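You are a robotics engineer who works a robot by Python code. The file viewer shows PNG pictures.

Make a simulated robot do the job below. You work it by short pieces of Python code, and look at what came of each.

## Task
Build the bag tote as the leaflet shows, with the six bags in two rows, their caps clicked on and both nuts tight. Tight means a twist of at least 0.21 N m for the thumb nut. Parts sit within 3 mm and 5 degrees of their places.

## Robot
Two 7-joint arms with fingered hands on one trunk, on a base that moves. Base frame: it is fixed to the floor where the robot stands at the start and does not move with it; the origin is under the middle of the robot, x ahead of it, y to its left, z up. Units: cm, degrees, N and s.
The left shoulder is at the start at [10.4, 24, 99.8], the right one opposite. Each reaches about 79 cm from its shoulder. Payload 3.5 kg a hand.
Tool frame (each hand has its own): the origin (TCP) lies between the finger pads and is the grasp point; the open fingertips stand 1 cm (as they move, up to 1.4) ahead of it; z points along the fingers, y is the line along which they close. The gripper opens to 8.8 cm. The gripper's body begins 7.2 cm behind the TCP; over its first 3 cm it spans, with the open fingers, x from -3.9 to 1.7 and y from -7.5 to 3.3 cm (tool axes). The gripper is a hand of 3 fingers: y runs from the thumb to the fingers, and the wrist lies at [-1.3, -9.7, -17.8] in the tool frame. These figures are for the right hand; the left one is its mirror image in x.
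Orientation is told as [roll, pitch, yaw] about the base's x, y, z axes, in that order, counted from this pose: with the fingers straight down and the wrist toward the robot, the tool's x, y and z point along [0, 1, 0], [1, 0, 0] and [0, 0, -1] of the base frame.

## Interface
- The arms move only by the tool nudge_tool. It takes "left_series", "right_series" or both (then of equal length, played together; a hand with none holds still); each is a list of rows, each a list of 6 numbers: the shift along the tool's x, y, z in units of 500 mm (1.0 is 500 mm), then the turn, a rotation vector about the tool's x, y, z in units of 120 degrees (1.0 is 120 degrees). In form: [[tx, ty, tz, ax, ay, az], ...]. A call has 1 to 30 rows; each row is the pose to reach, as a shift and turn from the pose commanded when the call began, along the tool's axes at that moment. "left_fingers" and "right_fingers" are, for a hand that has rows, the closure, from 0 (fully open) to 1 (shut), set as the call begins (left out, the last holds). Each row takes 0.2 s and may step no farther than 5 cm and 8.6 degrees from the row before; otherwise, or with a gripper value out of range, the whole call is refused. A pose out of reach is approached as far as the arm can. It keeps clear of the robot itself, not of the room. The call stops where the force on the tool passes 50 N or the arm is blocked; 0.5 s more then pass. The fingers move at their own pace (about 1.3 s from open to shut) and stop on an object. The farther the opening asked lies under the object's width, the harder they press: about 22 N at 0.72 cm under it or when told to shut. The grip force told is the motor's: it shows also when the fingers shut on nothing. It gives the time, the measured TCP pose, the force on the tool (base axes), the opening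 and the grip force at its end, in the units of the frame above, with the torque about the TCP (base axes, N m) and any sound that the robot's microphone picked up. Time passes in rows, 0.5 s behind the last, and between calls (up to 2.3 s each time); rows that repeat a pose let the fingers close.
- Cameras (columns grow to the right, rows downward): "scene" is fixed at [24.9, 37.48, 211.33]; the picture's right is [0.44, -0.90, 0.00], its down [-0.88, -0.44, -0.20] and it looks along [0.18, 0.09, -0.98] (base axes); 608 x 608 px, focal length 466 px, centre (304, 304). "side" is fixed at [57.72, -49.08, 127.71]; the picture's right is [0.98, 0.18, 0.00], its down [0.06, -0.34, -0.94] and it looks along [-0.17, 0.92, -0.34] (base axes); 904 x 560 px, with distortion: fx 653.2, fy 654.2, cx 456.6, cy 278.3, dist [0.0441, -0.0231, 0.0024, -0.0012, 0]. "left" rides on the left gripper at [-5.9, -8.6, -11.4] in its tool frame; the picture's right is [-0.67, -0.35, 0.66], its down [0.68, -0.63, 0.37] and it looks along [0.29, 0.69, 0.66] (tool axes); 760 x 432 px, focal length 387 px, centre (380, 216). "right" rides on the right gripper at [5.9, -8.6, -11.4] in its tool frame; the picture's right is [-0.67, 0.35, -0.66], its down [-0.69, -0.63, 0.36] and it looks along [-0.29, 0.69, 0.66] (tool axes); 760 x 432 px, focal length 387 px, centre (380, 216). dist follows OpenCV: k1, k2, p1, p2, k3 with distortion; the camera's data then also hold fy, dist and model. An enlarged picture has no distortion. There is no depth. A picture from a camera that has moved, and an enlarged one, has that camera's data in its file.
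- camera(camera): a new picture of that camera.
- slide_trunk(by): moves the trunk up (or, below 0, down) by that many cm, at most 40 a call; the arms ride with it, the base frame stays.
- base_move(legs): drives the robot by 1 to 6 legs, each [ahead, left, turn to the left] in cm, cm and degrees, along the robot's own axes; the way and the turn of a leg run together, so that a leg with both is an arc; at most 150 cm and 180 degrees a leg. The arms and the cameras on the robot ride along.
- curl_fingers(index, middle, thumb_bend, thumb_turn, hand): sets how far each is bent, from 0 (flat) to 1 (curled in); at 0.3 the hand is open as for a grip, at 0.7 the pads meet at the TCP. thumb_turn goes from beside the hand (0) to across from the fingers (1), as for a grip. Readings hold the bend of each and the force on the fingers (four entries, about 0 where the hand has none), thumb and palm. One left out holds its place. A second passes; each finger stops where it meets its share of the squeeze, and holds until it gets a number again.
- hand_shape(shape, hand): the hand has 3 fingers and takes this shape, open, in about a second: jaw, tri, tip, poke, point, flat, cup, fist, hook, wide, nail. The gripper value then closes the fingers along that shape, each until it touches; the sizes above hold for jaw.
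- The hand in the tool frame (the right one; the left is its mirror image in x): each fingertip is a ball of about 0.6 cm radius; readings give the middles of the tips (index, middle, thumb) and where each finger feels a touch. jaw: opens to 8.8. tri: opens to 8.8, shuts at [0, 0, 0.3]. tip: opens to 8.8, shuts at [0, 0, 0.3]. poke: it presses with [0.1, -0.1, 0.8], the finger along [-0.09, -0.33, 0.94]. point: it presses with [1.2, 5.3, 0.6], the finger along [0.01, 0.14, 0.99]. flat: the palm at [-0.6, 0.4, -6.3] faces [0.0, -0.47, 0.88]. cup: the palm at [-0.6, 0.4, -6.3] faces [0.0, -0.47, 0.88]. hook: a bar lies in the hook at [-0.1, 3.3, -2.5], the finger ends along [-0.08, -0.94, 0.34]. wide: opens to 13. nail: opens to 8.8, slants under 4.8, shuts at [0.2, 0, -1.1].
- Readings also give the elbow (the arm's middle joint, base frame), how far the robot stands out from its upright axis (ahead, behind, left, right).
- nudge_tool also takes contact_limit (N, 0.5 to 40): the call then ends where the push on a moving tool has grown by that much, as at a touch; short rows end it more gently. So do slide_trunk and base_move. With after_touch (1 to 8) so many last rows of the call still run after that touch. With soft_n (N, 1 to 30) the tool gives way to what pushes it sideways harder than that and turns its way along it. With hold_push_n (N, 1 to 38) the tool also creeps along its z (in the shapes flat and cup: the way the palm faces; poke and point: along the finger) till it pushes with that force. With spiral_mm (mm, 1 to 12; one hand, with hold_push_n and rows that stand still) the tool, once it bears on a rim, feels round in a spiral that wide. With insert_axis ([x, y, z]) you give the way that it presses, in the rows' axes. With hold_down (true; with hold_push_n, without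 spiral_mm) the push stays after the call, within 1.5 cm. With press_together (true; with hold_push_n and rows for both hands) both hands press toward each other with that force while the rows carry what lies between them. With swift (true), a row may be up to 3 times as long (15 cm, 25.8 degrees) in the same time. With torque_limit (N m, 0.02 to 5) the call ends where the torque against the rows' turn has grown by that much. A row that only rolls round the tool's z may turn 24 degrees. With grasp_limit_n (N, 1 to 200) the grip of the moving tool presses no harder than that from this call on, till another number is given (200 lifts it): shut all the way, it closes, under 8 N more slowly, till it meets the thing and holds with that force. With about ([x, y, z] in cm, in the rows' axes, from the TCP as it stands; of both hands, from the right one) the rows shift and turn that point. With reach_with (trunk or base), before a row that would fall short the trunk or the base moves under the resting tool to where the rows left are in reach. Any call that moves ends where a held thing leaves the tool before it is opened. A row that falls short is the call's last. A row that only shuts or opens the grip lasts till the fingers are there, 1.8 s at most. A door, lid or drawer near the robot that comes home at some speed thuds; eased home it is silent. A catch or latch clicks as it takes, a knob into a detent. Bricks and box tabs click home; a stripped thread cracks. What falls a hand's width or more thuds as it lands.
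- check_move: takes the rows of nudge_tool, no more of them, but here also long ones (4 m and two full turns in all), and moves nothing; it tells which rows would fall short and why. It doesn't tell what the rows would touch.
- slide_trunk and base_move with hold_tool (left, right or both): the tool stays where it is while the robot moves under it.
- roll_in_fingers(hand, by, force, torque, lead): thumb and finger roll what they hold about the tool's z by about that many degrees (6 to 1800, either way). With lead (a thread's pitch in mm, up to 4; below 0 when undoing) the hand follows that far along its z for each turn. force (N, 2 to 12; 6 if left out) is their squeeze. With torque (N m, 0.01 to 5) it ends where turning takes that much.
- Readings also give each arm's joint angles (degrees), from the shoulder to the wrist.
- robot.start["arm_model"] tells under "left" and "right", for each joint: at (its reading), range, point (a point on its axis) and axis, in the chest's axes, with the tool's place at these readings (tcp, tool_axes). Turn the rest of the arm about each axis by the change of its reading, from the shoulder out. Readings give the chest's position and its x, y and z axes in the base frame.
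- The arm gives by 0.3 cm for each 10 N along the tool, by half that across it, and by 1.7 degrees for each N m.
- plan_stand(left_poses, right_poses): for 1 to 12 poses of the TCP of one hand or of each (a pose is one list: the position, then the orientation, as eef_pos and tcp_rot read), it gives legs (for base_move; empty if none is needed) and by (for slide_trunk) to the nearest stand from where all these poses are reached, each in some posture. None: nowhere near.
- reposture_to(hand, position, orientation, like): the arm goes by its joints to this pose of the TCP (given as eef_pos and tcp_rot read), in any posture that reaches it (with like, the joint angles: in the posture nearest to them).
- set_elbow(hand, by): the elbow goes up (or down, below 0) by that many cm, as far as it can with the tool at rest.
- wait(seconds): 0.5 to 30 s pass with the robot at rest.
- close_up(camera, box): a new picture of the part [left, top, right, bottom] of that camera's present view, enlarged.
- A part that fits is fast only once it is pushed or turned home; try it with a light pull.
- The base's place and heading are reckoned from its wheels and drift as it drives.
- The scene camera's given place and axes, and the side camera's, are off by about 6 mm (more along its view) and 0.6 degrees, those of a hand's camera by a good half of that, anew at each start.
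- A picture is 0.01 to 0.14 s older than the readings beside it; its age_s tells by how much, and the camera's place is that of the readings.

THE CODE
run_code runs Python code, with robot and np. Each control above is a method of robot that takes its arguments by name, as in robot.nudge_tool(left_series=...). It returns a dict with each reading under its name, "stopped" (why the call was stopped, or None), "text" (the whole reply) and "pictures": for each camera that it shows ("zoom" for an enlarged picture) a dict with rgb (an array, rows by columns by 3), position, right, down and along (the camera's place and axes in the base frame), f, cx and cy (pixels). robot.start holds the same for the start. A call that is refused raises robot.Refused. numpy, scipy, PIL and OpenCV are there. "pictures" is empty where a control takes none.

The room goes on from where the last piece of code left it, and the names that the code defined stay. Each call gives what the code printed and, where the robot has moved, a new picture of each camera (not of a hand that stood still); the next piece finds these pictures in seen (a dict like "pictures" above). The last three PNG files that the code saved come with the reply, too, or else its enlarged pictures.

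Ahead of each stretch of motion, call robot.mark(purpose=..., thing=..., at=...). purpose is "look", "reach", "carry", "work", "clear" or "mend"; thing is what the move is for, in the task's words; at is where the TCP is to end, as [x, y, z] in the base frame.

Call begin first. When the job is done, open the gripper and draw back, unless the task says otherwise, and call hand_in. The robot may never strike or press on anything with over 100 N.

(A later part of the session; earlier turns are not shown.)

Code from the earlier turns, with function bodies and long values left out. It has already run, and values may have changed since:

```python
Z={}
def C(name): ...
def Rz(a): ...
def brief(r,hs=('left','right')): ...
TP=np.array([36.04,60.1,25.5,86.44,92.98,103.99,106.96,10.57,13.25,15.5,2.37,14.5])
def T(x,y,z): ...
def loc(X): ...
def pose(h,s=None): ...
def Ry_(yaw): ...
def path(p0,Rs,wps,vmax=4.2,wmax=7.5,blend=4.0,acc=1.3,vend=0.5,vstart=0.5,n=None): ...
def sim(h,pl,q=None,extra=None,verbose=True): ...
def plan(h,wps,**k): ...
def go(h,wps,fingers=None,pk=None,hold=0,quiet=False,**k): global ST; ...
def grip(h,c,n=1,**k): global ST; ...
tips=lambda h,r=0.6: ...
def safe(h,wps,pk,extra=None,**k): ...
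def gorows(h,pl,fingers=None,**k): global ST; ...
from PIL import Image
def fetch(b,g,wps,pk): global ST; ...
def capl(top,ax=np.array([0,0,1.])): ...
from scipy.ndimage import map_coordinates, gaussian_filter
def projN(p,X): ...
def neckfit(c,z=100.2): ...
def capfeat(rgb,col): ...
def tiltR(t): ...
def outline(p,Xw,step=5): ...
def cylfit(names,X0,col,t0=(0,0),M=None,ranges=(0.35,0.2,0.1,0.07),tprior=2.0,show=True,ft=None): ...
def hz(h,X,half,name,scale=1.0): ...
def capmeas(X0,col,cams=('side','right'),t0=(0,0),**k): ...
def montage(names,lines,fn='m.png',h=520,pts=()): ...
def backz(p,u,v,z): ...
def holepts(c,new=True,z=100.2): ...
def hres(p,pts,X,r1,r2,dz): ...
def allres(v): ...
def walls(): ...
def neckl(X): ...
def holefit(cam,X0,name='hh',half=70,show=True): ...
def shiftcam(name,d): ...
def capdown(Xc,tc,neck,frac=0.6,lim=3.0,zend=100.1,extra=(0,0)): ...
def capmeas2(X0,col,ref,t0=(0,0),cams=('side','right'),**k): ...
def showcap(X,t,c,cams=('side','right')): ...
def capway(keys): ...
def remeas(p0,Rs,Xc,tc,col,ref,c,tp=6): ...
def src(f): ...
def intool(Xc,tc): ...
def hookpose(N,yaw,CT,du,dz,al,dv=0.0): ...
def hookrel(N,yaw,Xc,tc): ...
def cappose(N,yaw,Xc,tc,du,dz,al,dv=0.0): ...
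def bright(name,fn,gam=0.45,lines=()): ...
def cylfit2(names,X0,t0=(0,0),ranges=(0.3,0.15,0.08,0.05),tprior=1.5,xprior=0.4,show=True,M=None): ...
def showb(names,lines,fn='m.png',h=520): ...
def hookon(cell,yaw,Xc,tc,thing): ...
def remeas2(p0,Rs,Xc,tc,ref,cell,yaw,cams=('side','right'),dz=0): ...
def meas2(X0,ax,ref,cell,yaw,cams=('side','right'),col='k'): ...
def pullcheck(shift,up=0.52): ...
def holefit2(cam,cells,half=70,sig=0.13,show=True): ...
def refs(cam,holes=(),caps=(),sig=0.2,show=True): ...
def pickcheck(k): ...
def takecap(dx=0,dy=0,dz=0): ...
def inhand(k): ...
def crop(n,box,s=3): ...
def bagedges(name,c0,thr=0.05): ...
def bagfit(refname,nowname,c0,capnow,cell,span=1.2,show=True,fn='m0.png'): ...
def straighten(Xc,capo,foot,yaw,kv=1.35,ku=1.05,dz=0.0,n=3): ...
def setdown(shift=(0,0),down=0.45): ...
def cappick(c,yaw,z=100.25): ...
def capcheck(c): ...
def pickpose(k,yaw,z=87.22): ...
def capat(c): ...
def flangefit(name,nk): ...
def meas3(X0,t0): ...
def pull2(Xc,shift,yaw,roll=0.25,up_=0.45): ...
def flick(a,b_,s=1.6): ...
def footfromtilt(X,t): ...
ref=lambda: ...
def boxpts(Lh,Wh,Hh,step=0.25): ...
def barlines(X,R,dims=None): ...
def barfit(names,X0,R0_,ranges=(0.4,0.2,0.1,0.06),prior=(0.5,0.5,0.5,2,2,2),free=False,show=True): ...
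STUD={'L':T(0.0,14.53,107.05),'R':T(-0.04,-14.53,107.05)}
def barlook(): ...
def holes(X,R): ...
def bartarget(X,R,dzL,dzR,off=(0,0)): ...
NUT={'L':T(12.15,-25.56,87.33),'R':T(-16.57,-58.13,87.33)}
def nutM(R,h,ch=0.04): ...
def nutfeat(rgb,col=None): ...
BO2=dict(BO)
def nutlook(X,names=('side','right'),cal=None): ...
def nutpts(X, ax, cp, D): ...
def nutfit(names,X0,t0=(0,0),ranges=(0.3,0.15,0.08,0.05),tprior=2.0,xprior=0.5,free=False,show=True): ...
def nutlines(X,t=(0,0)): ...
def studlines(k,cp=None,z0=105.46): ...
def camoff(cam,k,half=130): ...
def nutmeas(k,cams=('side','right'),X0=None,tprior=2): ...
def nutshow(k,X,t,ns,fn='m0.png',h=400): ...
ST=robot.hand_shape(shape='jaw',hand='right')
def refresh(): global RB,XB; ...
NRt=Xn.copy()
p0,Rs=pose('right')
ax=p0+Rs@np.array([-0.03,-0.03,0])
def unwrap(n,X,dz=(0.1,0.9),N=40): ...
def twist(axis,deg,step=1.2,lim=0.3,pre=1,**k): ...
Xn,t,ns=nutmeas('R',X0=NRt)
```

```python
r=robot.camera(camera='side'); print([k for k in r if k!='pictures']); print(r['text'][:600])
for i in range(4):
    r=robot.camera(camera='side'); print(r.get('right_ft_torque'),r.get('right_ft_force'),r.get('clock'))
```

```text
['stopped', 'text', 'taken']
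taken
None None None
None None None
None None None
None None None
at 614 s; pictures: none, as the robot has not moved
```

```python
def treads(n=3):
    global ST
    out=[]
    for i in range(n):
        ST=robot.wait(seconds=0.5); out.append(ST['right_ft_torque']); print(ST['clock'],ST['right_ft_torque'],ST['right_mean force'],ST['right_fingertips'],ST['right_finger forces'],ST['right_gripper_force'],[k for k in ST if 'mean' in k])
    print('mean torque',np.mean(out,0).round(3))
treads(3)
```

```text
614.8 [0.07, 0.02, 0.12] [-2.86, 5.6, 0.47] [[0.48, 1.41, 0.25], [-0.9, 1.58, 0.31], [0.39, -1.61, 0.16]] [10.4, 5.7, 0.0, 0.1, 15.6, 0.1] 18.4 ['left_mean force', 'right_mean force']
615.3 [0.01, 0.04, 0.05] [-2.73, 5.77, 0.43] [[0.61, 1.4, 0.29], [-0.9, 1.58, 0.31], [0.27, -1.59, 0.21]] [9.9, 5.9, 0.0, 0.0, 16.4, 0.1] 18.3 ['left_mean force', 'right_mean force']
615.8 [-0.03, -0.02, -0.02] [-3.25, 6.29, 0.27] [[0.57, 1.38, 0.18], [-0.9, 1.58, 0.31], [0.27, -1.59, 0.21]] [9.4, 5.5, 0.1, 0.1, 16.3, 0.1] 19.4 ['left_mean force', 'right_mean force']
mean torque [0.02 0.01 0.05]
at 616 s; pictures: scene, side
```

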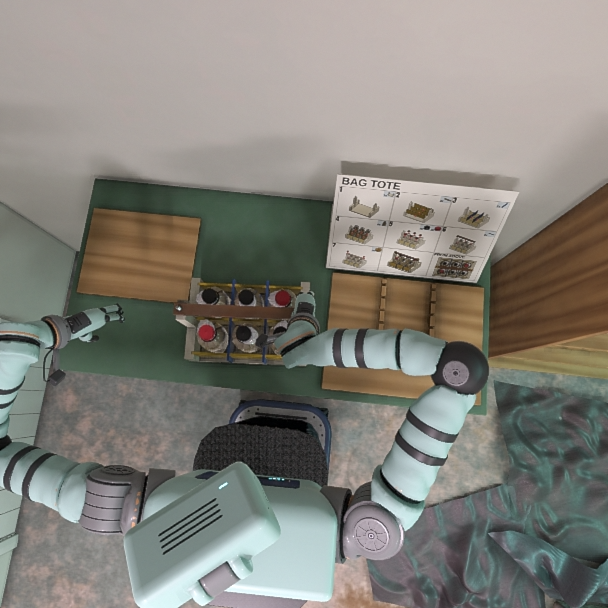

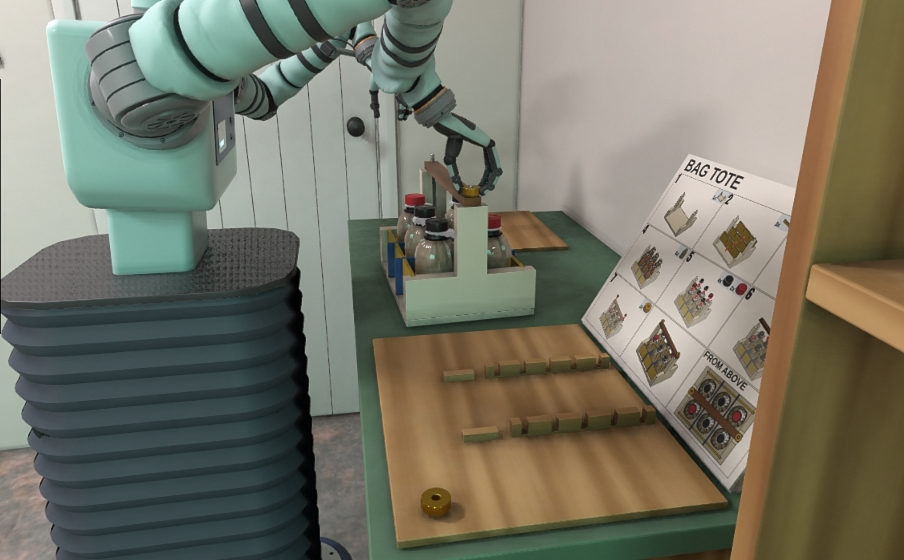

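```python
Xn,t,ns=nutmeas('R',X0=NRt); nutshow('R',Xn,t,ns); Z['k4']=Z['nside']; Z['kh4']=Z['nright']
Image.fromarray(np.vstack([unwrap(n,NRt) for n in ('k0','k1','k2','k3','k4')])).resize((1120,600)).save('m1.png')
```

```text
right cam off [ 0.02 -0.16 -0.07]
nut [('nside', 96, 0.01), ('nright', 69, 0.016)] top [  0.03 -14.34 106.81] tilt tote [0.3 0. ] 
nut bottom minus stud tip [ 0.07  0.2  -1.64] top in tool [-0.05 -0.01 -0.31] gap to bar -0.06
at 616 s; pictures: m0.png, m1.png
```

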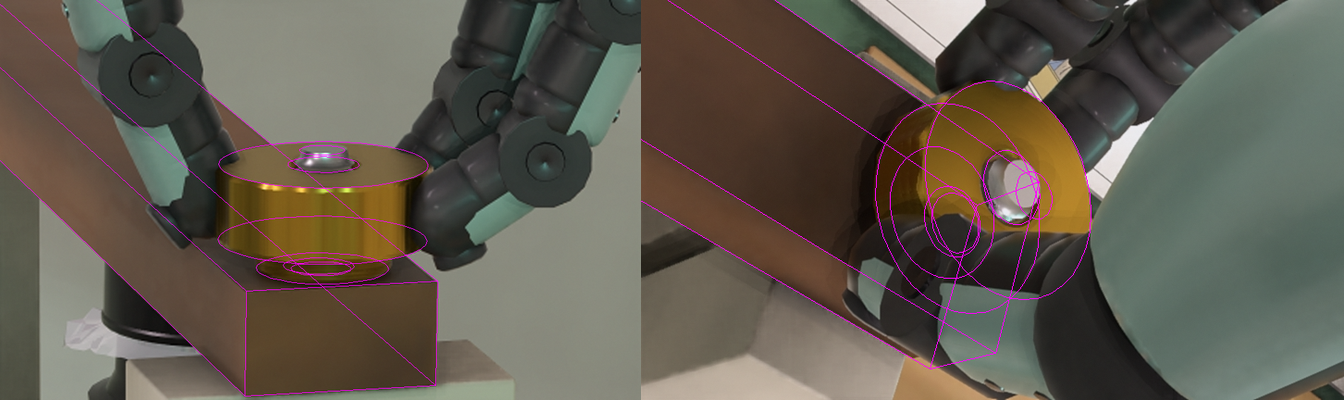

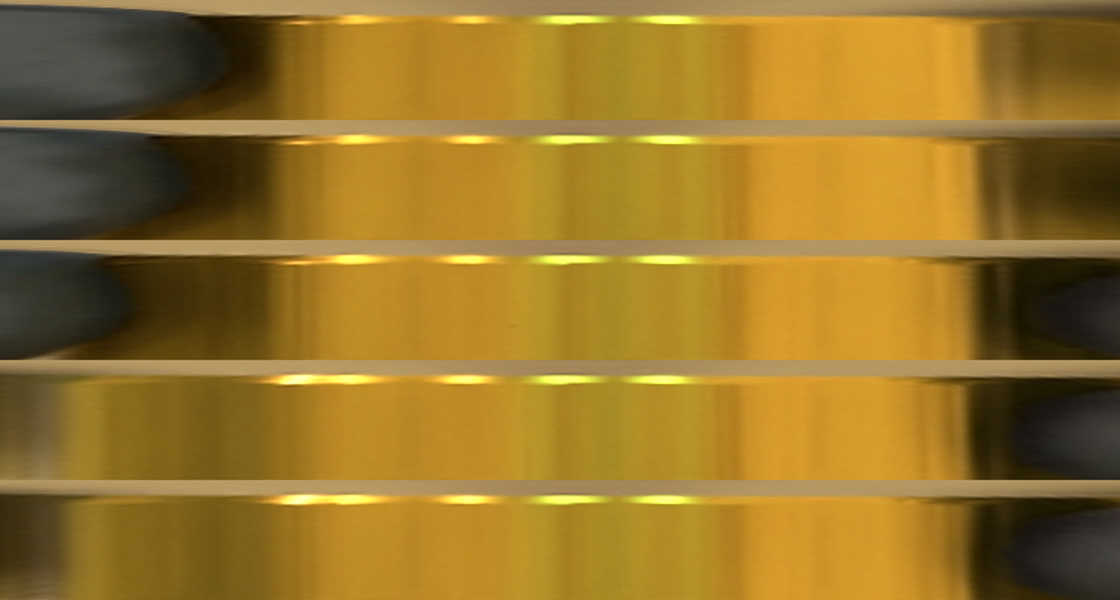

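```python
p0,Rs=pose('right'); ax=p0+Rs@np.array([-0.08,-0.05,0])
twist(ax,20,step=2.0,pre=0,lim=0.27); print(ST['right_bend'])
Xn,t,ns=nutmeas('R',X0=NRt); nutshow('R',Xn,t,ns); Z['k5']=Z['nside']; Z['kh5']=Z['nright']
Image.fromarray(np.vstack([unwrap(n,NRt) for n in ('k4','k5')])).resize((1120,320)).save('m1.png')
```

```text
stopped: None | clock 618.2
right [41.74, 47.54, 106.64] [0.3, 0.0, -4.4] F [-0.2, 13.0, 0.0] T [0.0, -0.03, 0.21] w 2.14 g 19.0 q [117.9, 42.0, -102.9, 118.0, 104.2, -96.6, 157.0] el [38.49, 21.5, 137.76]
  >> right joints allow a turn about the tool's z of: [60.0, -170.0]
[[0.54, 1.35, 0.18], [-0.83, 1.75, 0.22], [-0.24, -1.64, 0.22]] [13.2, 8.7, 0.0, 0.0, 16.0, 0.0]
[0.65, 0.59, 0.6, 1.0]
right cam off [ 0.02 -0.07 -0.03]
nut [('nside', 95, 0.015), ('nright', 72, 0.022)] top [ -0.01 -14.5  106.86] tilt tote [-0.5 -0.5] 
nut bottom minus stud tip [ 0.04  0.02 -1.59] top in tool [-0.49  0.14 -0.22] gap to bar -0.01
at 618 s; pictures: scene, right, side, m0.png, m1.png
```

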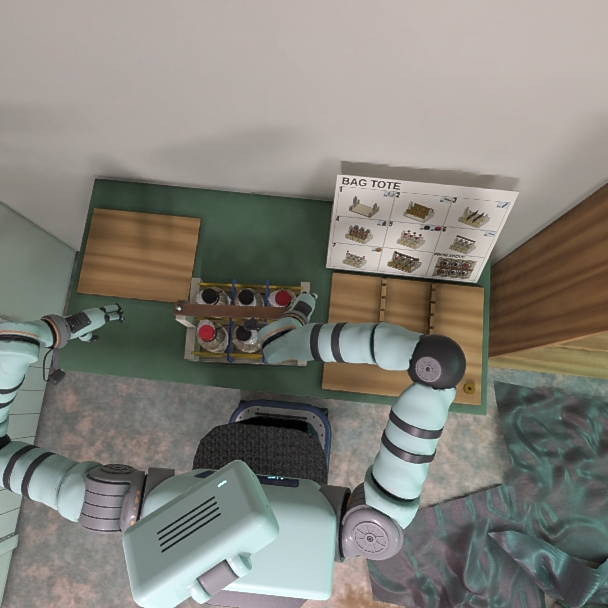

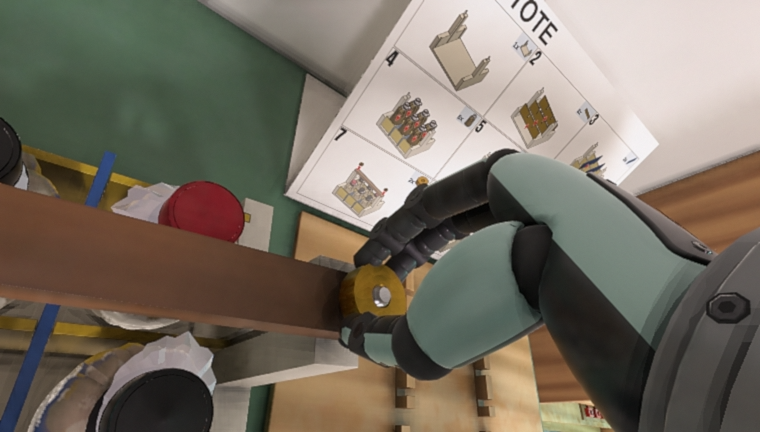

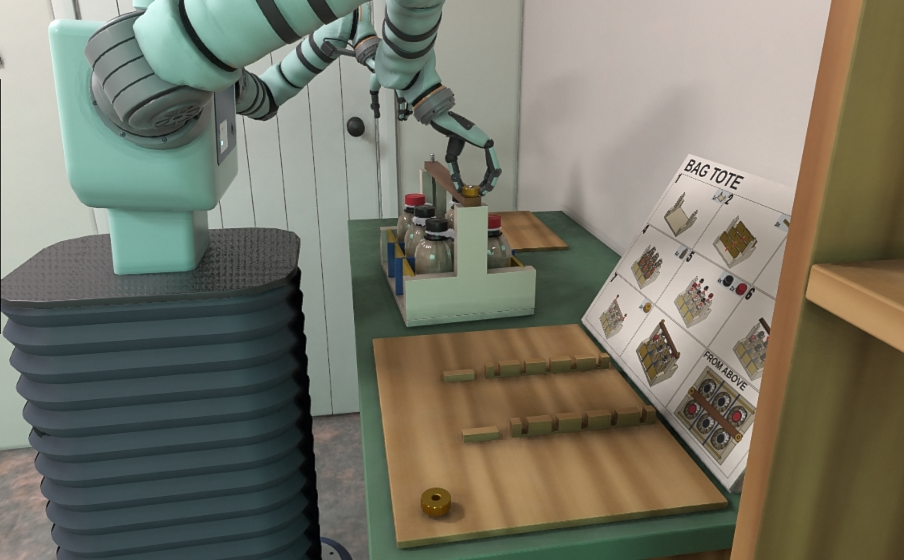

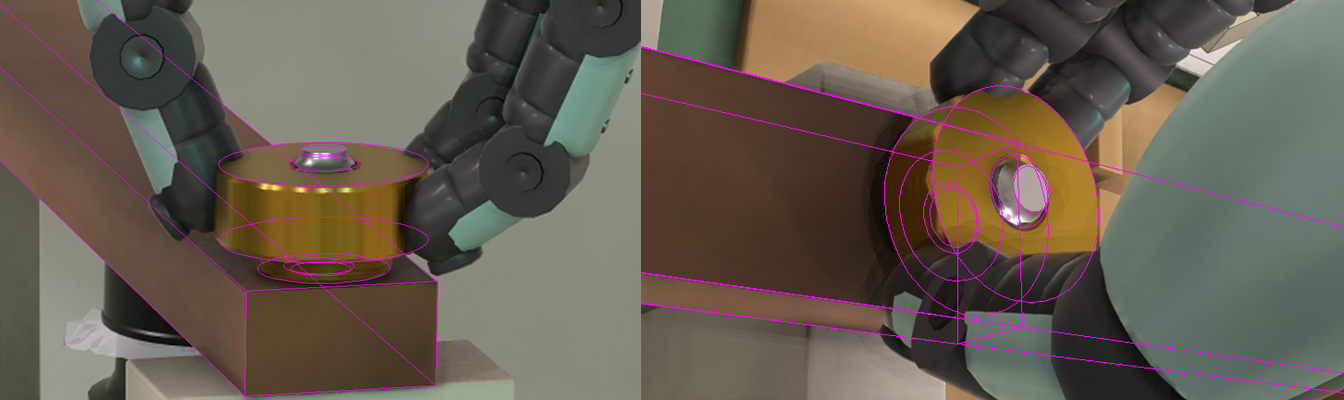

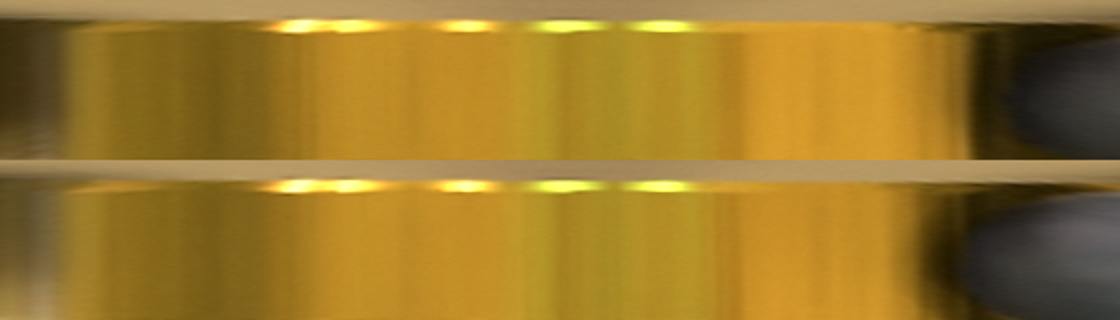

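```python
treads(2)
```

```text
618.8 [0.05, 0.0, 0.22] [-0.04, 12.34, -0.12] [[0.54, 1.35, 0.18], [-0.83, 1.75, 0.22], [-0.24, -1.64, 0.22]] [14.2, 8.3, 0.1, 0.0, 16.0, 0.1] 18.6 ['left_mean force', 'right_mean force']
619.3 [0.0, 0.0, 0.29] [0.41, 11.69, -0.01] [[0.54, 1.35, 0.18], [-0.83, 1.75, 0.22], [-0.18, -1.56, 0.23]] [14.6, 8.2, 0.0, 0.0, 15.6, 0.0] 19.0 ['left_mean force', 'right_mean force']
mean torque [0.03 0.   0.26]
at 619 s; pictures: scene, side
```

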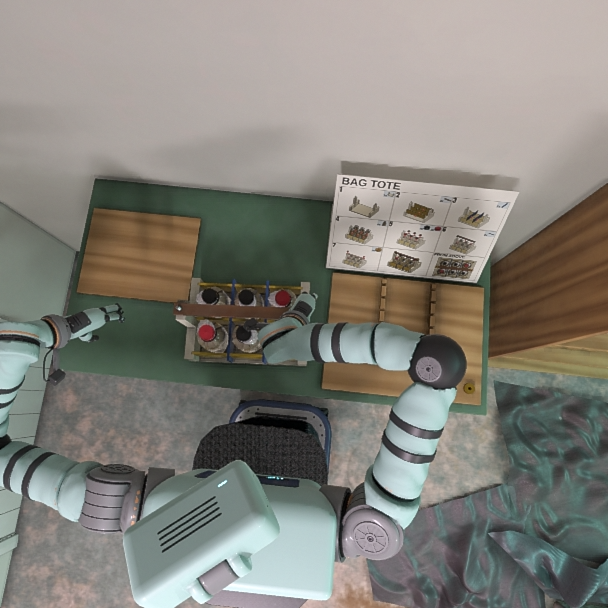

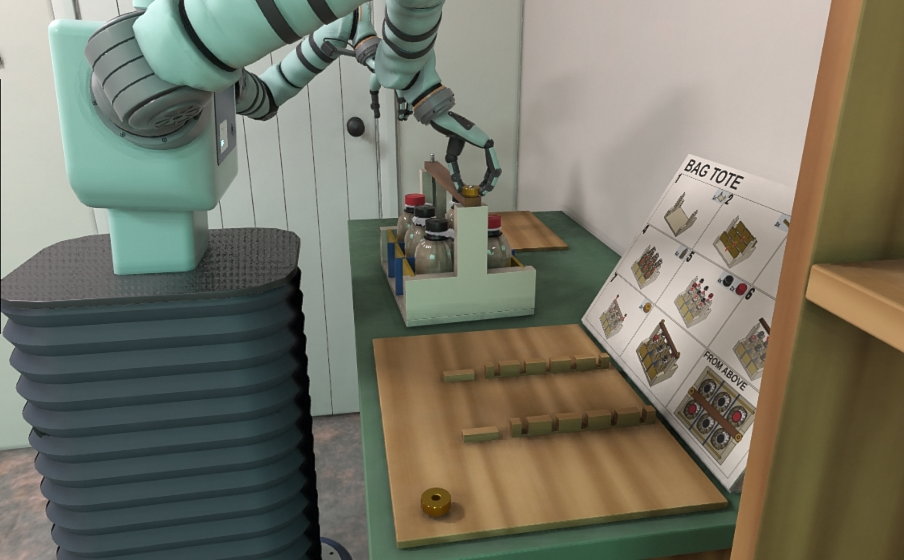

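```python
treads(2)
hz('side',NRt-[0,0,.5],24,'k6')
Image.fromarray(np.vstack([unwrap(n,NRt) for n in ('k0','k5','k6')])).resize((1120,420)).save('m1.png')
```

```text
619.8 [0.01, -0.01, 0.29] [0.19, 11.09, 0.07] [[0.54, 1.35, 0.18], [-0.83, 1.75, 0.22], [-0.18, -1.56, 0.23]] [15.0, 8.2, 0.0, 0.1, 16.1, 0.0] 19.0 ['left_mean force', 'right_mean force']
620.3 [0.01, -0.02, 0.32] [0.64, 10.26, -0.05] [[0.54, 1.35, 0.18], [-0.83, 1.75, 0.22], [-0.03, -1.62, 0.2]] [15.3, 7.8, 0.1, 0.0, 15.7, 0.0] 19.0 ['left_mean force', 'right_mean force']
mean torque [ 0.01 -0.01  0.3 ]
at 620 s; pictures: scene, side, m1.png
```

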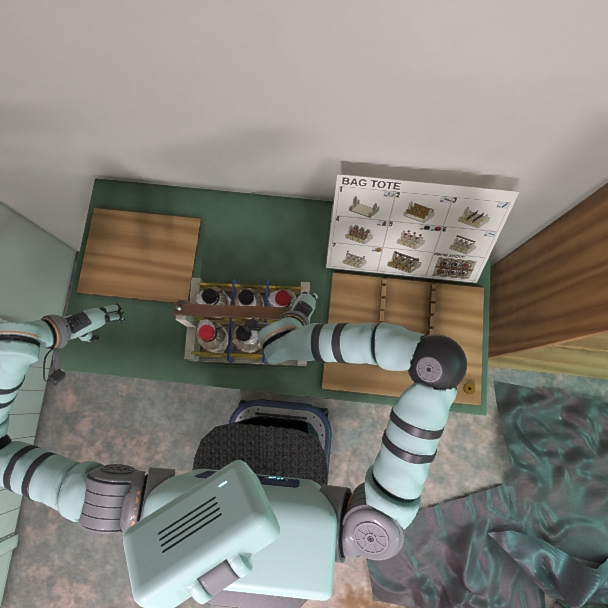

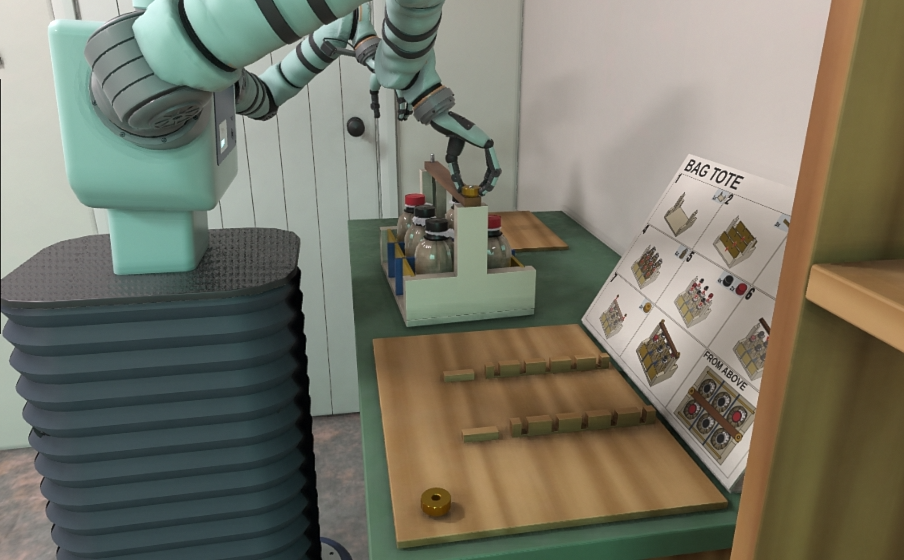

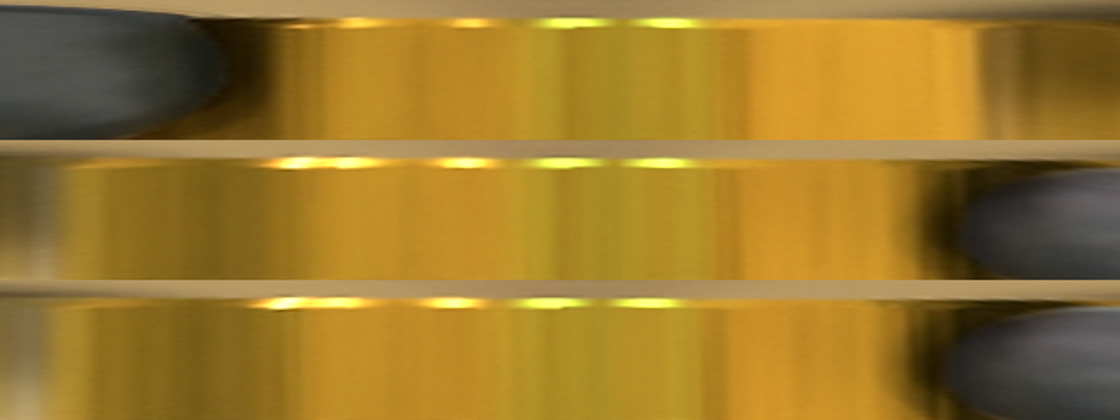

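```python
BO2['bar']=np.array([T(a,b_,c) for a in (-1.3,0,1.3) for b_ in np.linspace(-15.75,15.75,45) for c in (104.06,105.46)])
BO2['studs']=np.array([STUD[k]+Rz(TP[2])@[a,b_,-c] for k in 'LR' for a,b_ in ((.4,0),(-.4,0),(0,.4),(0,-.4)) for c in (0,.8)])
BO3=dict(BO2); BO3['nutR']=np.array([NRt+[1.4*np.cos(a),1.4*np.sin(a),0] for a in np.linspace(0,6.28,12)])
p0,Rs=pose('right'); print(loc(NUT['R']))
NR=NUT['R']
for yw in (-5,5,15,30):
    wps=[(p0+[0,0,3.5],Rs),(T(-1,-26,109),Ry_(-4+(yw+4)*.3)),(T(-11,-52,101),Ry_(yw)),(NR+[0,0,7],Ry_(yw)),(NR,Ry_(yw))]
    pk=dict(blend=[2.5,5,5,2],vmax=3.8,vend=0.4,vstart=0.4,acc=0.9)
    print(yw); pl,rows=plan('right',wps,**pk); q=sim('right',pl,extra=BO3)
    for yl in (40,):
        ph=STUD['L']+[0,0,2.1]
        wps2=[(NR+[0,0,5],Ry_(yw)),(T(-2,-42,103),Ry_(yw+8)),(T(2,-22,111),Ry_(25)),(T(1,5,111),Ry_(yl)),(ph+[0,0,1.8],Ry_(yl)),(ph,Ry_(yl))]
        pl2=path(NR,Ry_(yw),wps2,blend=[2.5,6,6,5,1.5],vmax=4,vend=0.3,vstart=0.4,acc=0.8); print('  carry',len(pl2),end=' '); q2=sim('right',pl2,q=q,extra=BO3)
```

```text
[-14.97 -58.47  87.34]
-5
sim q [  55.  107. -106.  119.   15.  -36.  127.] margin 3 err 0.0 elbow uv [ 20. -18. 129.] {}
  carry 28 sim q [109.   3. -76.  75.  92. -93. 108.] margin 12 err 0.0 elbow uv [ 44.  25. 129.] {}
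5
sim q [  58.  108. -110.  117.    4.  -26.  123.] margin 3 err 0.0 elbow uv [ 19. -18. 129.] {}
  carry 28 sim q [109.   3. -77.  75.  92. -92. 108.] margin 13 err 0.0 elbow uv [ 44.  25. 129.] {}
15
sim q [  66.  108. -119.  114.  -13.  -16.  126.] margin 4 err 0.0 elbow uv [ 19. -18. 130.] {}
  carry 28 sim q [109.   3. -76.  75.  92. -93. 108.] margin 14 err 0.0 elbow uv [ 44.  25. 129.] {}
30
sim q [ 114.  115. -147.  110.  148.   -0.  -61.] margin 0 err 20.43 elbow uv [ 17. -18. 130.] {}
  carry 28 sim q [107.   2. -74.  75.  90. -95. 108.] margin 0 err 16.25 elbow uv [ 44.  25. 128.] {}
at 620 s; pictures: none, as the robot has not moved
```

```python
print([j['range'] for j in robot.start['arm_model']['right']['joints']] if 'joints' in robot.start['arm_model']['right'] else robot.start['arm_model']['right'].keys())
for yw in (-25,-15,-5,5,60,80,100):
    wps=[(p0+[0,0,3.5],Rs),(T(2,-26,109),Ry_(-4+(yw+4)*.3)),(T(-8,-52,101),Ry_(yw)),(NR+[0,0,7],Ry_(yw)),(NR,Ry_(yw))]
    pk=dict(blend=[2.5,5,5,2],vmax=3.8,vend=0.4,vstart=0.4,acc=0.9)
    print(yw); pl,rows=plan('right',wps,**pk); q=sim('right',pl,extra=BO3)
    try: print('   ',len(rows),robot.check_move(right_series=rows)['text'][:300])
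    except Exception as e: print(e)
```

```text
dict_keys(['at', 'range', 'point', 'axis', 'slides', 'tcp', 'tool_axes'])
-25
sim q [  54.  104. -101.  122.   34.  -56.  139.] margin 10 err 0.0 elbow uv [ 21. -18. 128.] {}
    22 every row is in reach
right fingertips at the last pose, as now bent (base frame): [[47.6, 0.4, 87.4], [47.4, -1.1, 87.3], [44.7, 1.0, 87.4]]
-15
sim q [  53.  106. -102.  121.   25.  -46.  132.] margin 10 err 0.0 elbow uv [ 20. -18. 129.] {}
    22 every row is in reach
right fingertips at the last pose, as now bent (base frame): [[47.6, 0.6, 87.4], [47.7, -0.9, 87.3], [44.6, 0.7, 87.4]]
-5
sim q [  53.  107. -104.  120.   15.  -36.  126.] margin 9 err 0.0 elbow uv [ 20. -18. 129.] {}
    22 every row is in reach
right fingertips at the last pose, as now bent (base frame): [[47.5, 0.9, 87.4], [47.9, -0.6, 87.3], [44.6, 0.5, 87.4]]
5
sim q [  56.  108. -107.  117.    4.  -26.  123.] margin 9 err 0.0 elbow uv [ 19. -18. 129.] {}
    22 every row is in reach
right fingertips at the last pose, as now bent (base frame): [[47.4, 1.1, 87.4], [48.0, -0.3, 87.3], [44.6, 0.2, 87.4]]
60
sim q [ 29. 104. -77.  95. 164. -32. -98.] margin 0 err 11.98 elbow uv [ 20. -18. 127.] {}
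    22 every row is in reach
right fingertips at the last pose, as now bent (base frame): [[46.3, 1.8, 87.4], [47.8, 1.5, 87.3], [45.4, -1.0, 87.4]]
80
sim q [  9.  98. -48.  87. 164. -53. -91.] margin 0 err 9.45 elbow uv [ 19. -19. 124.] {}
    22 every row is in reach
right fingertips at the last pose, as now bent (base frame): [[45.8, 1.8, 87.4], [47.3, 2.0, 87.3], [46.0, -1.2, 87.4]]
100
sim q [ 12.  91. -43.  79. 162. -74. -91.] margin 0 err 6.48 elbow uv [ 20. -19. 121.] {}
    25 every row is in reach
right fingertips at the last pose, as now bent (base frame): [[45.4, 1.6, 87.4], [46.7, 2.3, 87.3], [46.5, -1.2, 87.4]]
at 620 s; pictures: scene, side
```

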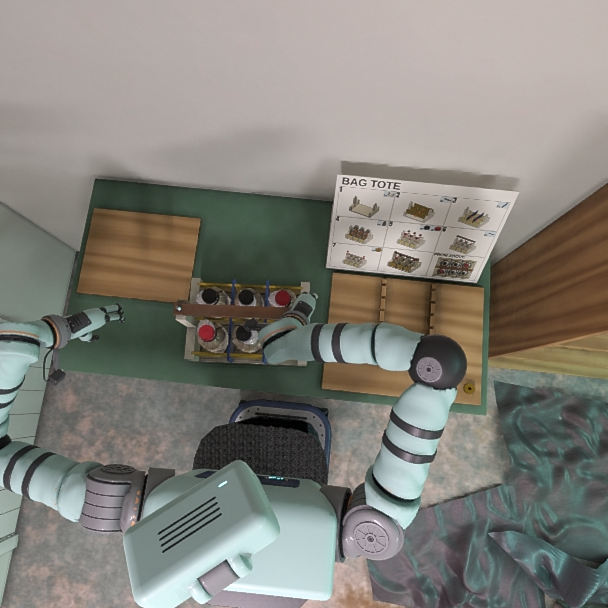

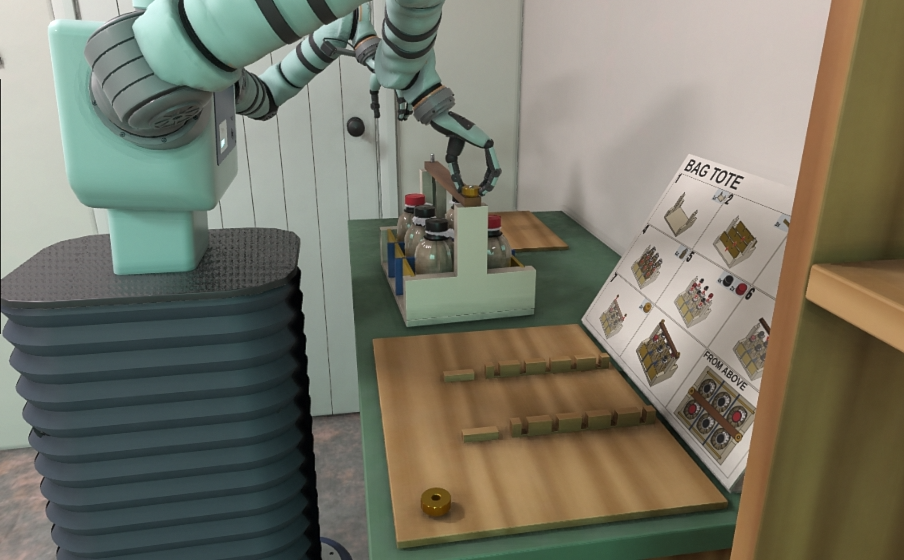

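```python
p0,Rs=pose('right'); yw=-10
robot.mark(purpose='clear',thing='thumb nut',at=[float(v) for v in (p0+[0,0,3.5]).round(1)])
grip('right',0.52,grasp_limit_n=12)
hz('side',NRt-[0,0,.5],24,'k7')
p0,Rs=pose('right')
wps=[(p0+[0,0,3.8],Rs),(T(2,-26,109),Ry_(-5)),(T(-8,-52,100.5),Ry_(yw)),(NR+[0,0,8],Ry_(yw)),(NR+[0,0,4.5],Ry_(yw))]
pk=dict(blend=[2.0,5,5,2],vmax=3.8,vend=0.45,vstart=0.4,acc=0.9)
safe('right',wps,pk,extra=BO3,open_=4.2)
robot.mark(purpose='reach',thing='thumb nut',at=[float(v) for v in NR.round(1)])
go('right',wps,pk=pk)
ST=robot.hand_shape(shape='tip',hand='right'); brief(ST,('right',)); print(ST['right_fingertips'])
p0,Rs=pose('right'); print('nut top in tool',(Rs.T@(NR-p0)).round(2))
ns=nutlook(NR)
Xn,t=nutfit(['nright'],NR,tprior=0.05,xprior=0.2); print('hand cam: in tool',(Rs.T@(Xn-p0)).round(2))
Xs,t=nutfit(['nside'],NR,tprior=0.05,xprior=0.1); print('side: in tool',(Rs.T@(Xs-p0)).round(2))
montage(ns,nutlines(NR),fn='m0.png',h=400,pts=list(tips('right')))
Image.fromarray(np.vstack([unwrap(n,NRt) for n in ('k6','k7')])).resize((1120,280)).save('m1.png')
```

```text
stopped: None | clock 622.9
right [41.65, 47.41, 106.5] [0.2, 0.2, -3.3] F [0.2, 0.5, -1.0] T [-0.01, -0.01, -0.02] w 4.22 g 0.1 q [117.7, 41.6, -102.5, 117.5, 104.0, -96.4, 155.7] el [38.57, 21.57, 137.64]
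  >> right joints allow a turn about the tool's z of: [50.0, -170.0]
tips [[0.54, 2.66, 0.27], [-0.99, 2.84, 0.27], [-0.06, -2.72, 0.1]] ff [0.0, 0.0, 0.1, 0.0, 0.1, 0.0]
21 rows
sim q [  60.  114. -103.  125.   32.  -41.  117.] margin 10 err 0.0 elbow uv [ 17. -18. 131.] {}
hand clearance {('th', 'postR'): 2.0, ('th', 'bar'): 1.0, ('th', 'studs'): 1.7, ('th', 'nutR'): 0.7, ('fi', 'postR'): 1.0, ('fi', 'bar'): 0.3, ('fi', 'studs'): 0.6, ('fi', 'nutR'): -0.4, ('fi2', 'postR'): 2.6, ('fi2', 'bar'): 3.3, ('fi2', 'studs'): 2.4, ('fi2', 'nutR'): 2.0}
stopped: None | clock 628.1
right [45.81, 0.41, 92.07] [0.0, -0.4, -11.7] F [0.7, -0.1, -0.4] T [0.02, 0.03, 0.0] w 4.25 g 0.2 q [83.8, 117.0, -127.0, 126.7, 31.5, -43.5, 115.5] el [20.4, -10.95, 131.25]
  >> right joints allow a turn about the tool's z of: [60.0, -40.0]
stopped: None | clock 629.0
right [45.81, 0.42, 92.07] [0.0, -0.4, -11.7] F [-0.8, -0.5, 0.3] T [-0.04, -0.02, 0.02] w 8.73 g 0.0 q [83.8, 117.0, -127.0, 126.7, 31.5, -43.5, 115.5] el [20.4, -10.95, 131.25]
[[0.0, 4.9, 0.2], [-0.81, -0.29, -3.58], [0.01, -5.0, 0.27]]
nut top in tool [0.61 0.76 4.73]
nut [('nright', 106, 0.014)] top [-15.05 -58.35  87.57] tilt tote [-0.  0.] 
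hand cam: in tool [0.66 0.63 4.5 ]
nut [('nside', 99, 0.016)] top [-14.99 -58.53  87.38] tilt tote [ 0. -0.] 
side: in tool [0.54 0.78 4.69]
at 629 s; pictures: scene, right, side, m0.png, m1.png
```

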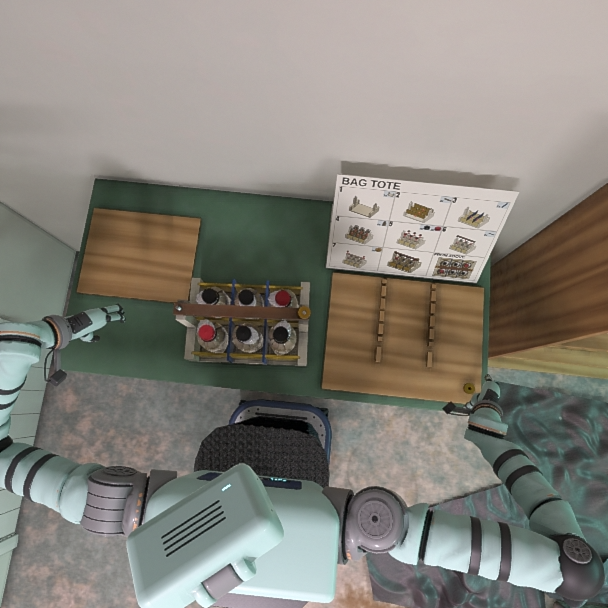

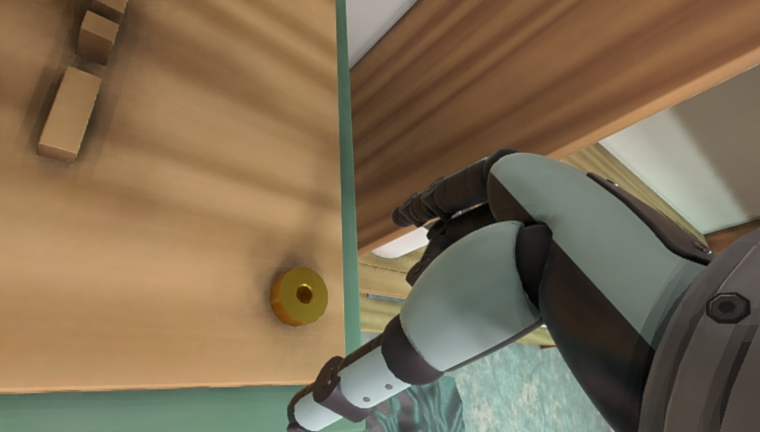

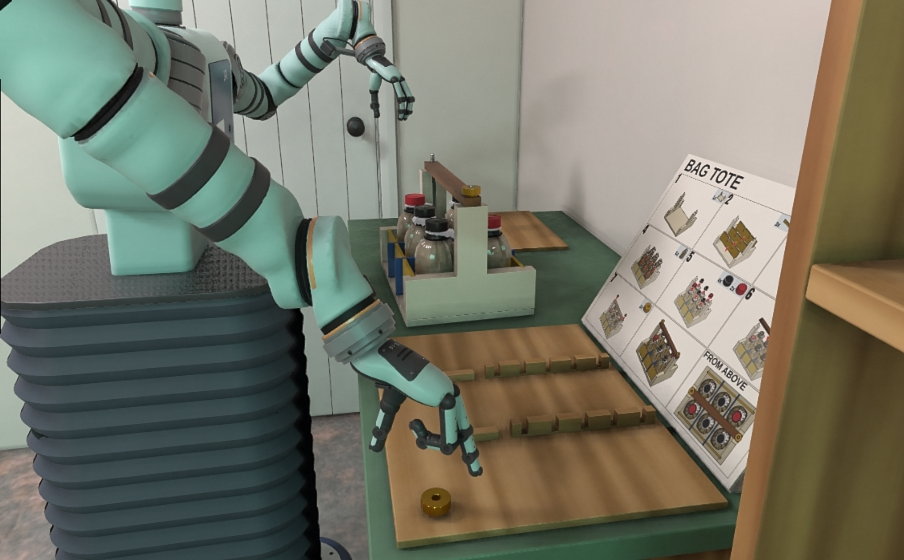

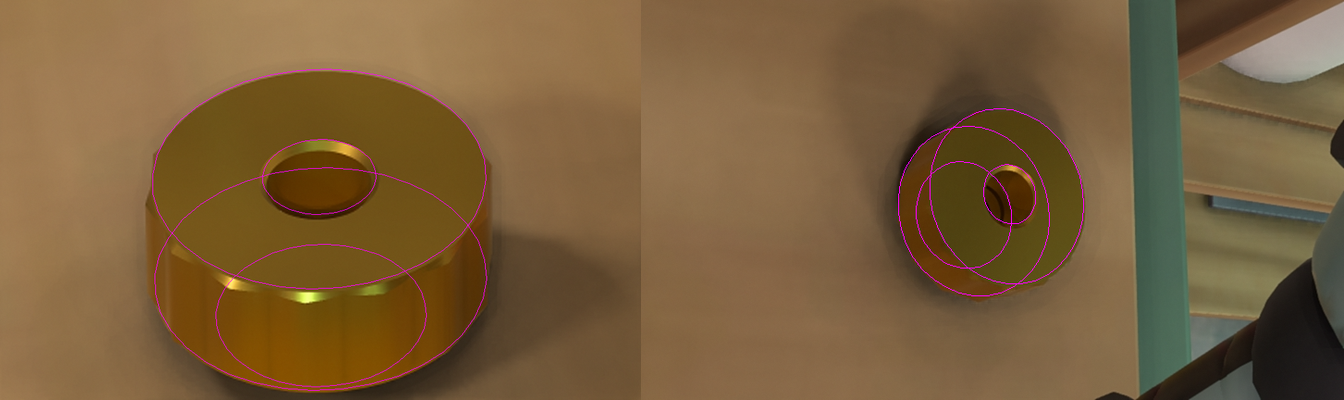

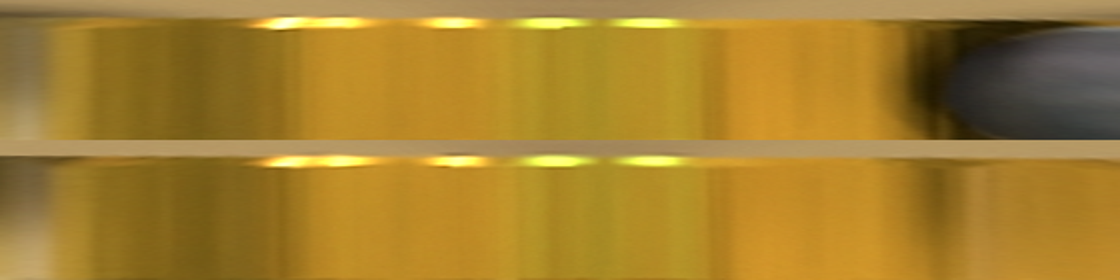

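```python
p0,Rs=pose('right'); Rg=Ry_(-12)
pg=NR-Rg@np.array([-0.08,0.0,0.3])
wps=[(pg+[0,0,2.0],Rg),(pg,Rg)]
go('right',wps,fingers=0.52,pk=dict(blend=[1.0],vmax=1.3,vend=0.25,vstart=0.4,acc=0.4)); print(ST['right_fingertips'])
p0,Rs=pose('right'); print('nut top in tool',(Rs.T@(NR-p0)).round(2))
ns=nutlook(NR)
Xn,t=nutfit(['nright'],NR,tprior=0.05,xprior=0.1); print('hand cam: in tool',(Rs.T@(Xn-p0)).round(2))
hz('side',NR,45,'nside')
montage(ns,nutlines(NR),fn='m0.png',h=400,pts=list(tips('right')))
```

```text
stopped: None | clock 630.8
right [46.72, 0.74, 87.49] [-0.3, 0.2, -11.7] F [-0.1, 0.2, -0.4] T [0.01, 0.01, 0.0] w 4.19 g 0.0 q [78.8, 105.9, -129.8, 120.8, 19.8, -43.4, 132.4] el [25.82, -9.39, 129.48]
  >> right joints allow a turn about the tool's z of: [50.0, -30.0]
[[0.06, 2.74, 0.28], [-0.84, -0.32, -3.96], [0.07, -2.83, 0.38]]
nut top in tool [ 0.11 -0.03  0.15]
nut [('nright', 103, 0.015)] top [-14.92 -58.53  87.53] tilt tote [-0. -0.] 
hand cam: in tool [ 0.09  0.05 -0.04]
at 631 s; pictures: scene, right, side, m0.png
```

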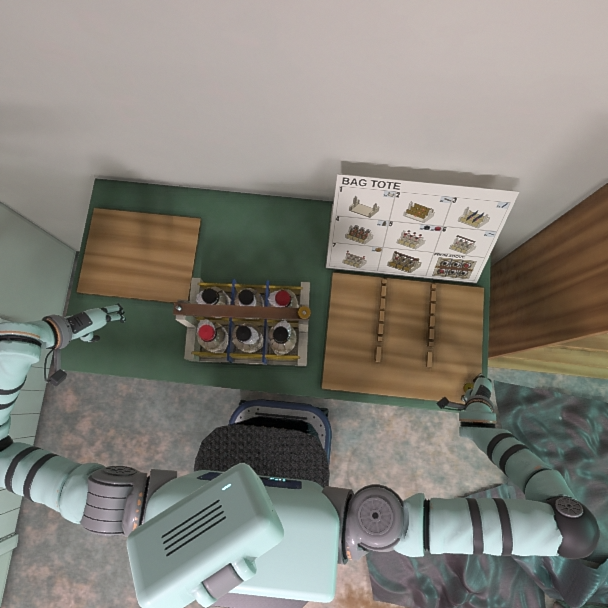

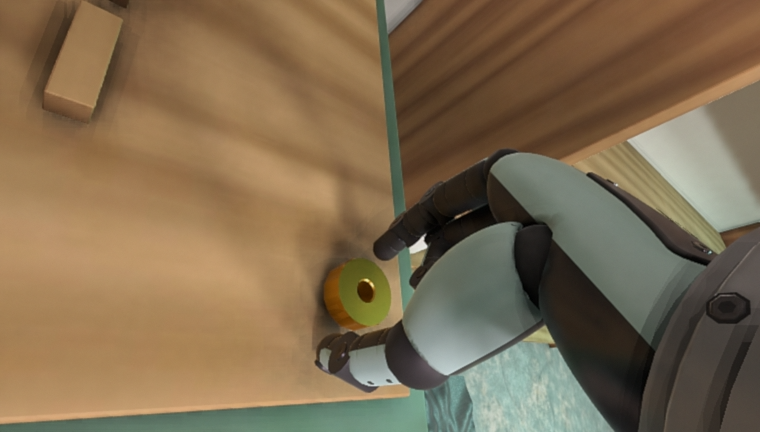

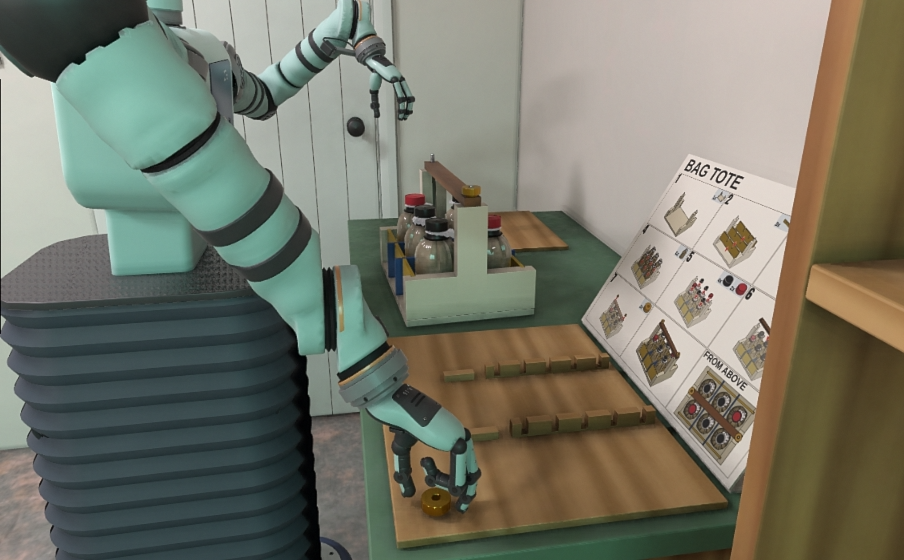

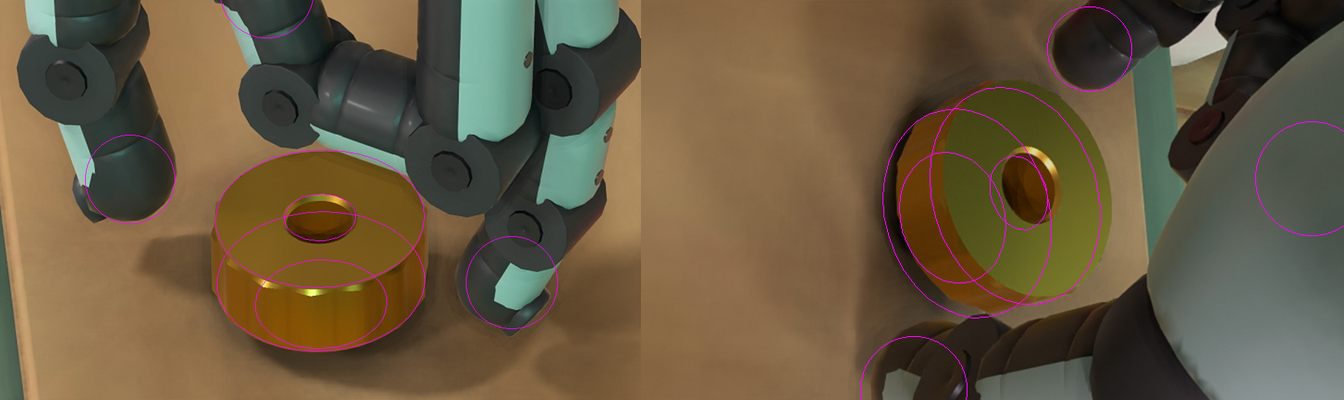

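```python
p0,Rs=pose('right')
d=Rs@np.array([0.12,0.04,0.2])
gorows('right',[(p0+d*t,Rs) for t in (0.5,1)],fingers=0.66,grasp_limit_n=7,contact_limit=4); brief(ST,('right',)); print(ST['right_fingertips'])
grip('right',1.0,grasp_limit_n=7)
p0,Rs=pose('right'); ns=nutlook(NR)
Xn,t=nutfit(ns,NR,tprior=2,xprior=0.3); print('in tool',(Rs.T@(Xn-p0)).round(2))
montage(ns,nutlines(Xn,t),fn='m0.png',h=400,pts=list(tips('right')))
NT=Rs.T@(Xn-p0)
for yl in (35,45):
    ph=STUD['L']+[0,0,1.4+0.6]-Ry_(yl)@NT
    wps=[(p0+[0,0,5],Rs),(T(-2,-44,102),Ry_(0)),(T(3,-24,110.5),Ry_(20)),(T(1,5,111),Ry_(yl)),(ph+[0,0,1.8],Ry_(yl)),(ph,Ry_(yl))]
    pk=dict(blend=[2.5,6,6,5,1.5],vmax=4,vend=0.3,vstart=0.4,acc=0.8)
    safe('right',wps,pk,extra=BO3,open_=2.8,held={'nut':([0,0,0.5],[0,0,0.6],1.5)})
    pl,rows=plan('right',wps,**pk); print(robot.check_move(right_series=rows)['text'][:100])
```

```text
stopped: None | clock 631.7
right [46.66, 1.0, 87.38] [-0.3, 0.3, -11.7] F [-0.1, -0.5, 0.0] T [-0.03, -0.02, -0.01] w 3.09 g 0.1 q [78.8, 105.5, -129.7, 120.7, 20.0, -43.6, 132.6] el [25.88, -9.3, 129.35]
  >> right joints allow a turn about the tool's z of: [50.0, -30.0]
[[0.04, 1.98, 0.24], [-0.81, -0.35, -4.02], [-0.03, -2.05, 0.18]]
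stopped: None | clock 632.6
right [46.67, 0.99, 87.38] [-0.3, 0.3, -11.7] F [0.5, 0.6, -0.3] T [0.04, -0.05, -0.02] w 2.25 g 6.8 q [78.8, 105.5, -129.7, 120.7, 20.0, -43.6, 132.6] el [25.88, -9.3, 129.35]
  >> right joints allow a turn about the tool's z of: [50.0, -30.0]
tips [[0.07, 1.79, 0.29], [-0.74, -0.35, -4.07], [-0.03, -1.7, 0.33]] ff [5.6, 0.0, 0.1, 0.0, 5.9, 0.1]
nut [('nside', 69, 0.021), ('nright', 82, 0.019)] top [-14.99 -58.4   87.25] tilt tote [0.7 0.5] 
in tool [-0.08  0.02  0.13]
28 rows
sim q [112.   1. -79.  71.  95. -93. 112.] margin 13 err 0.0 elbow uv [ 43.  26. 130.] {}
hand clearance {('th', 'postL'): 1.9, ('th', 'postR'): 2.5, ('th', 'bar'): 2.6, ('th', 'studs'): 1.6, ('th', 'nutR'): 2.6, ('fi', 'postL'): 1.2, ('fi', 'bar'): 2.0, ('fi', 'studs'): 0.9, ('fi', 'nutR'): 3.2, ('nut', 'postL'): 0.1, ('nut', 'postR'): 2.4, ('nut', 'bar'): 1.6, ('nut', 'studs'): 0.1, ('nut', 'nutR'): 1.9}
every row is in reach
right fingertips at the last pose, as now bent (base frame): [[31.1, 74.5, 109
28 rows
sim q [109.   3. -77.  74.  91. -88. 101.] margin 13 err 0.0 elbow uv [ 44.  24. 129.] {}
hand clearance {('th', 'postL'): 1.9, ('th', 'postR'): 2.5, ('th', 'bar'): 2.6, ('th', 'studs'): 1.6, ('th', 'nutR'): 2.6, ('fi', 'postL'): 1.2, ('fi', 'bar'): 2.0, ('fi', 'studs'): 0.9, ('fi', 'nutR'): 3.2, ('nut', 'postL'): 0.1, ('nut', 'postR'): 2.4, ('nut', 'bar'): 1.6, ('nut', 'studs'): 0.1, ('nut', 'nutR'): 1.9}
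every row is in reach
right fingertips at the last pose, as now bent (base frame): [[30.9, 74.8, 109
at 633 s; pictures: scene, right, side, m0.png
```

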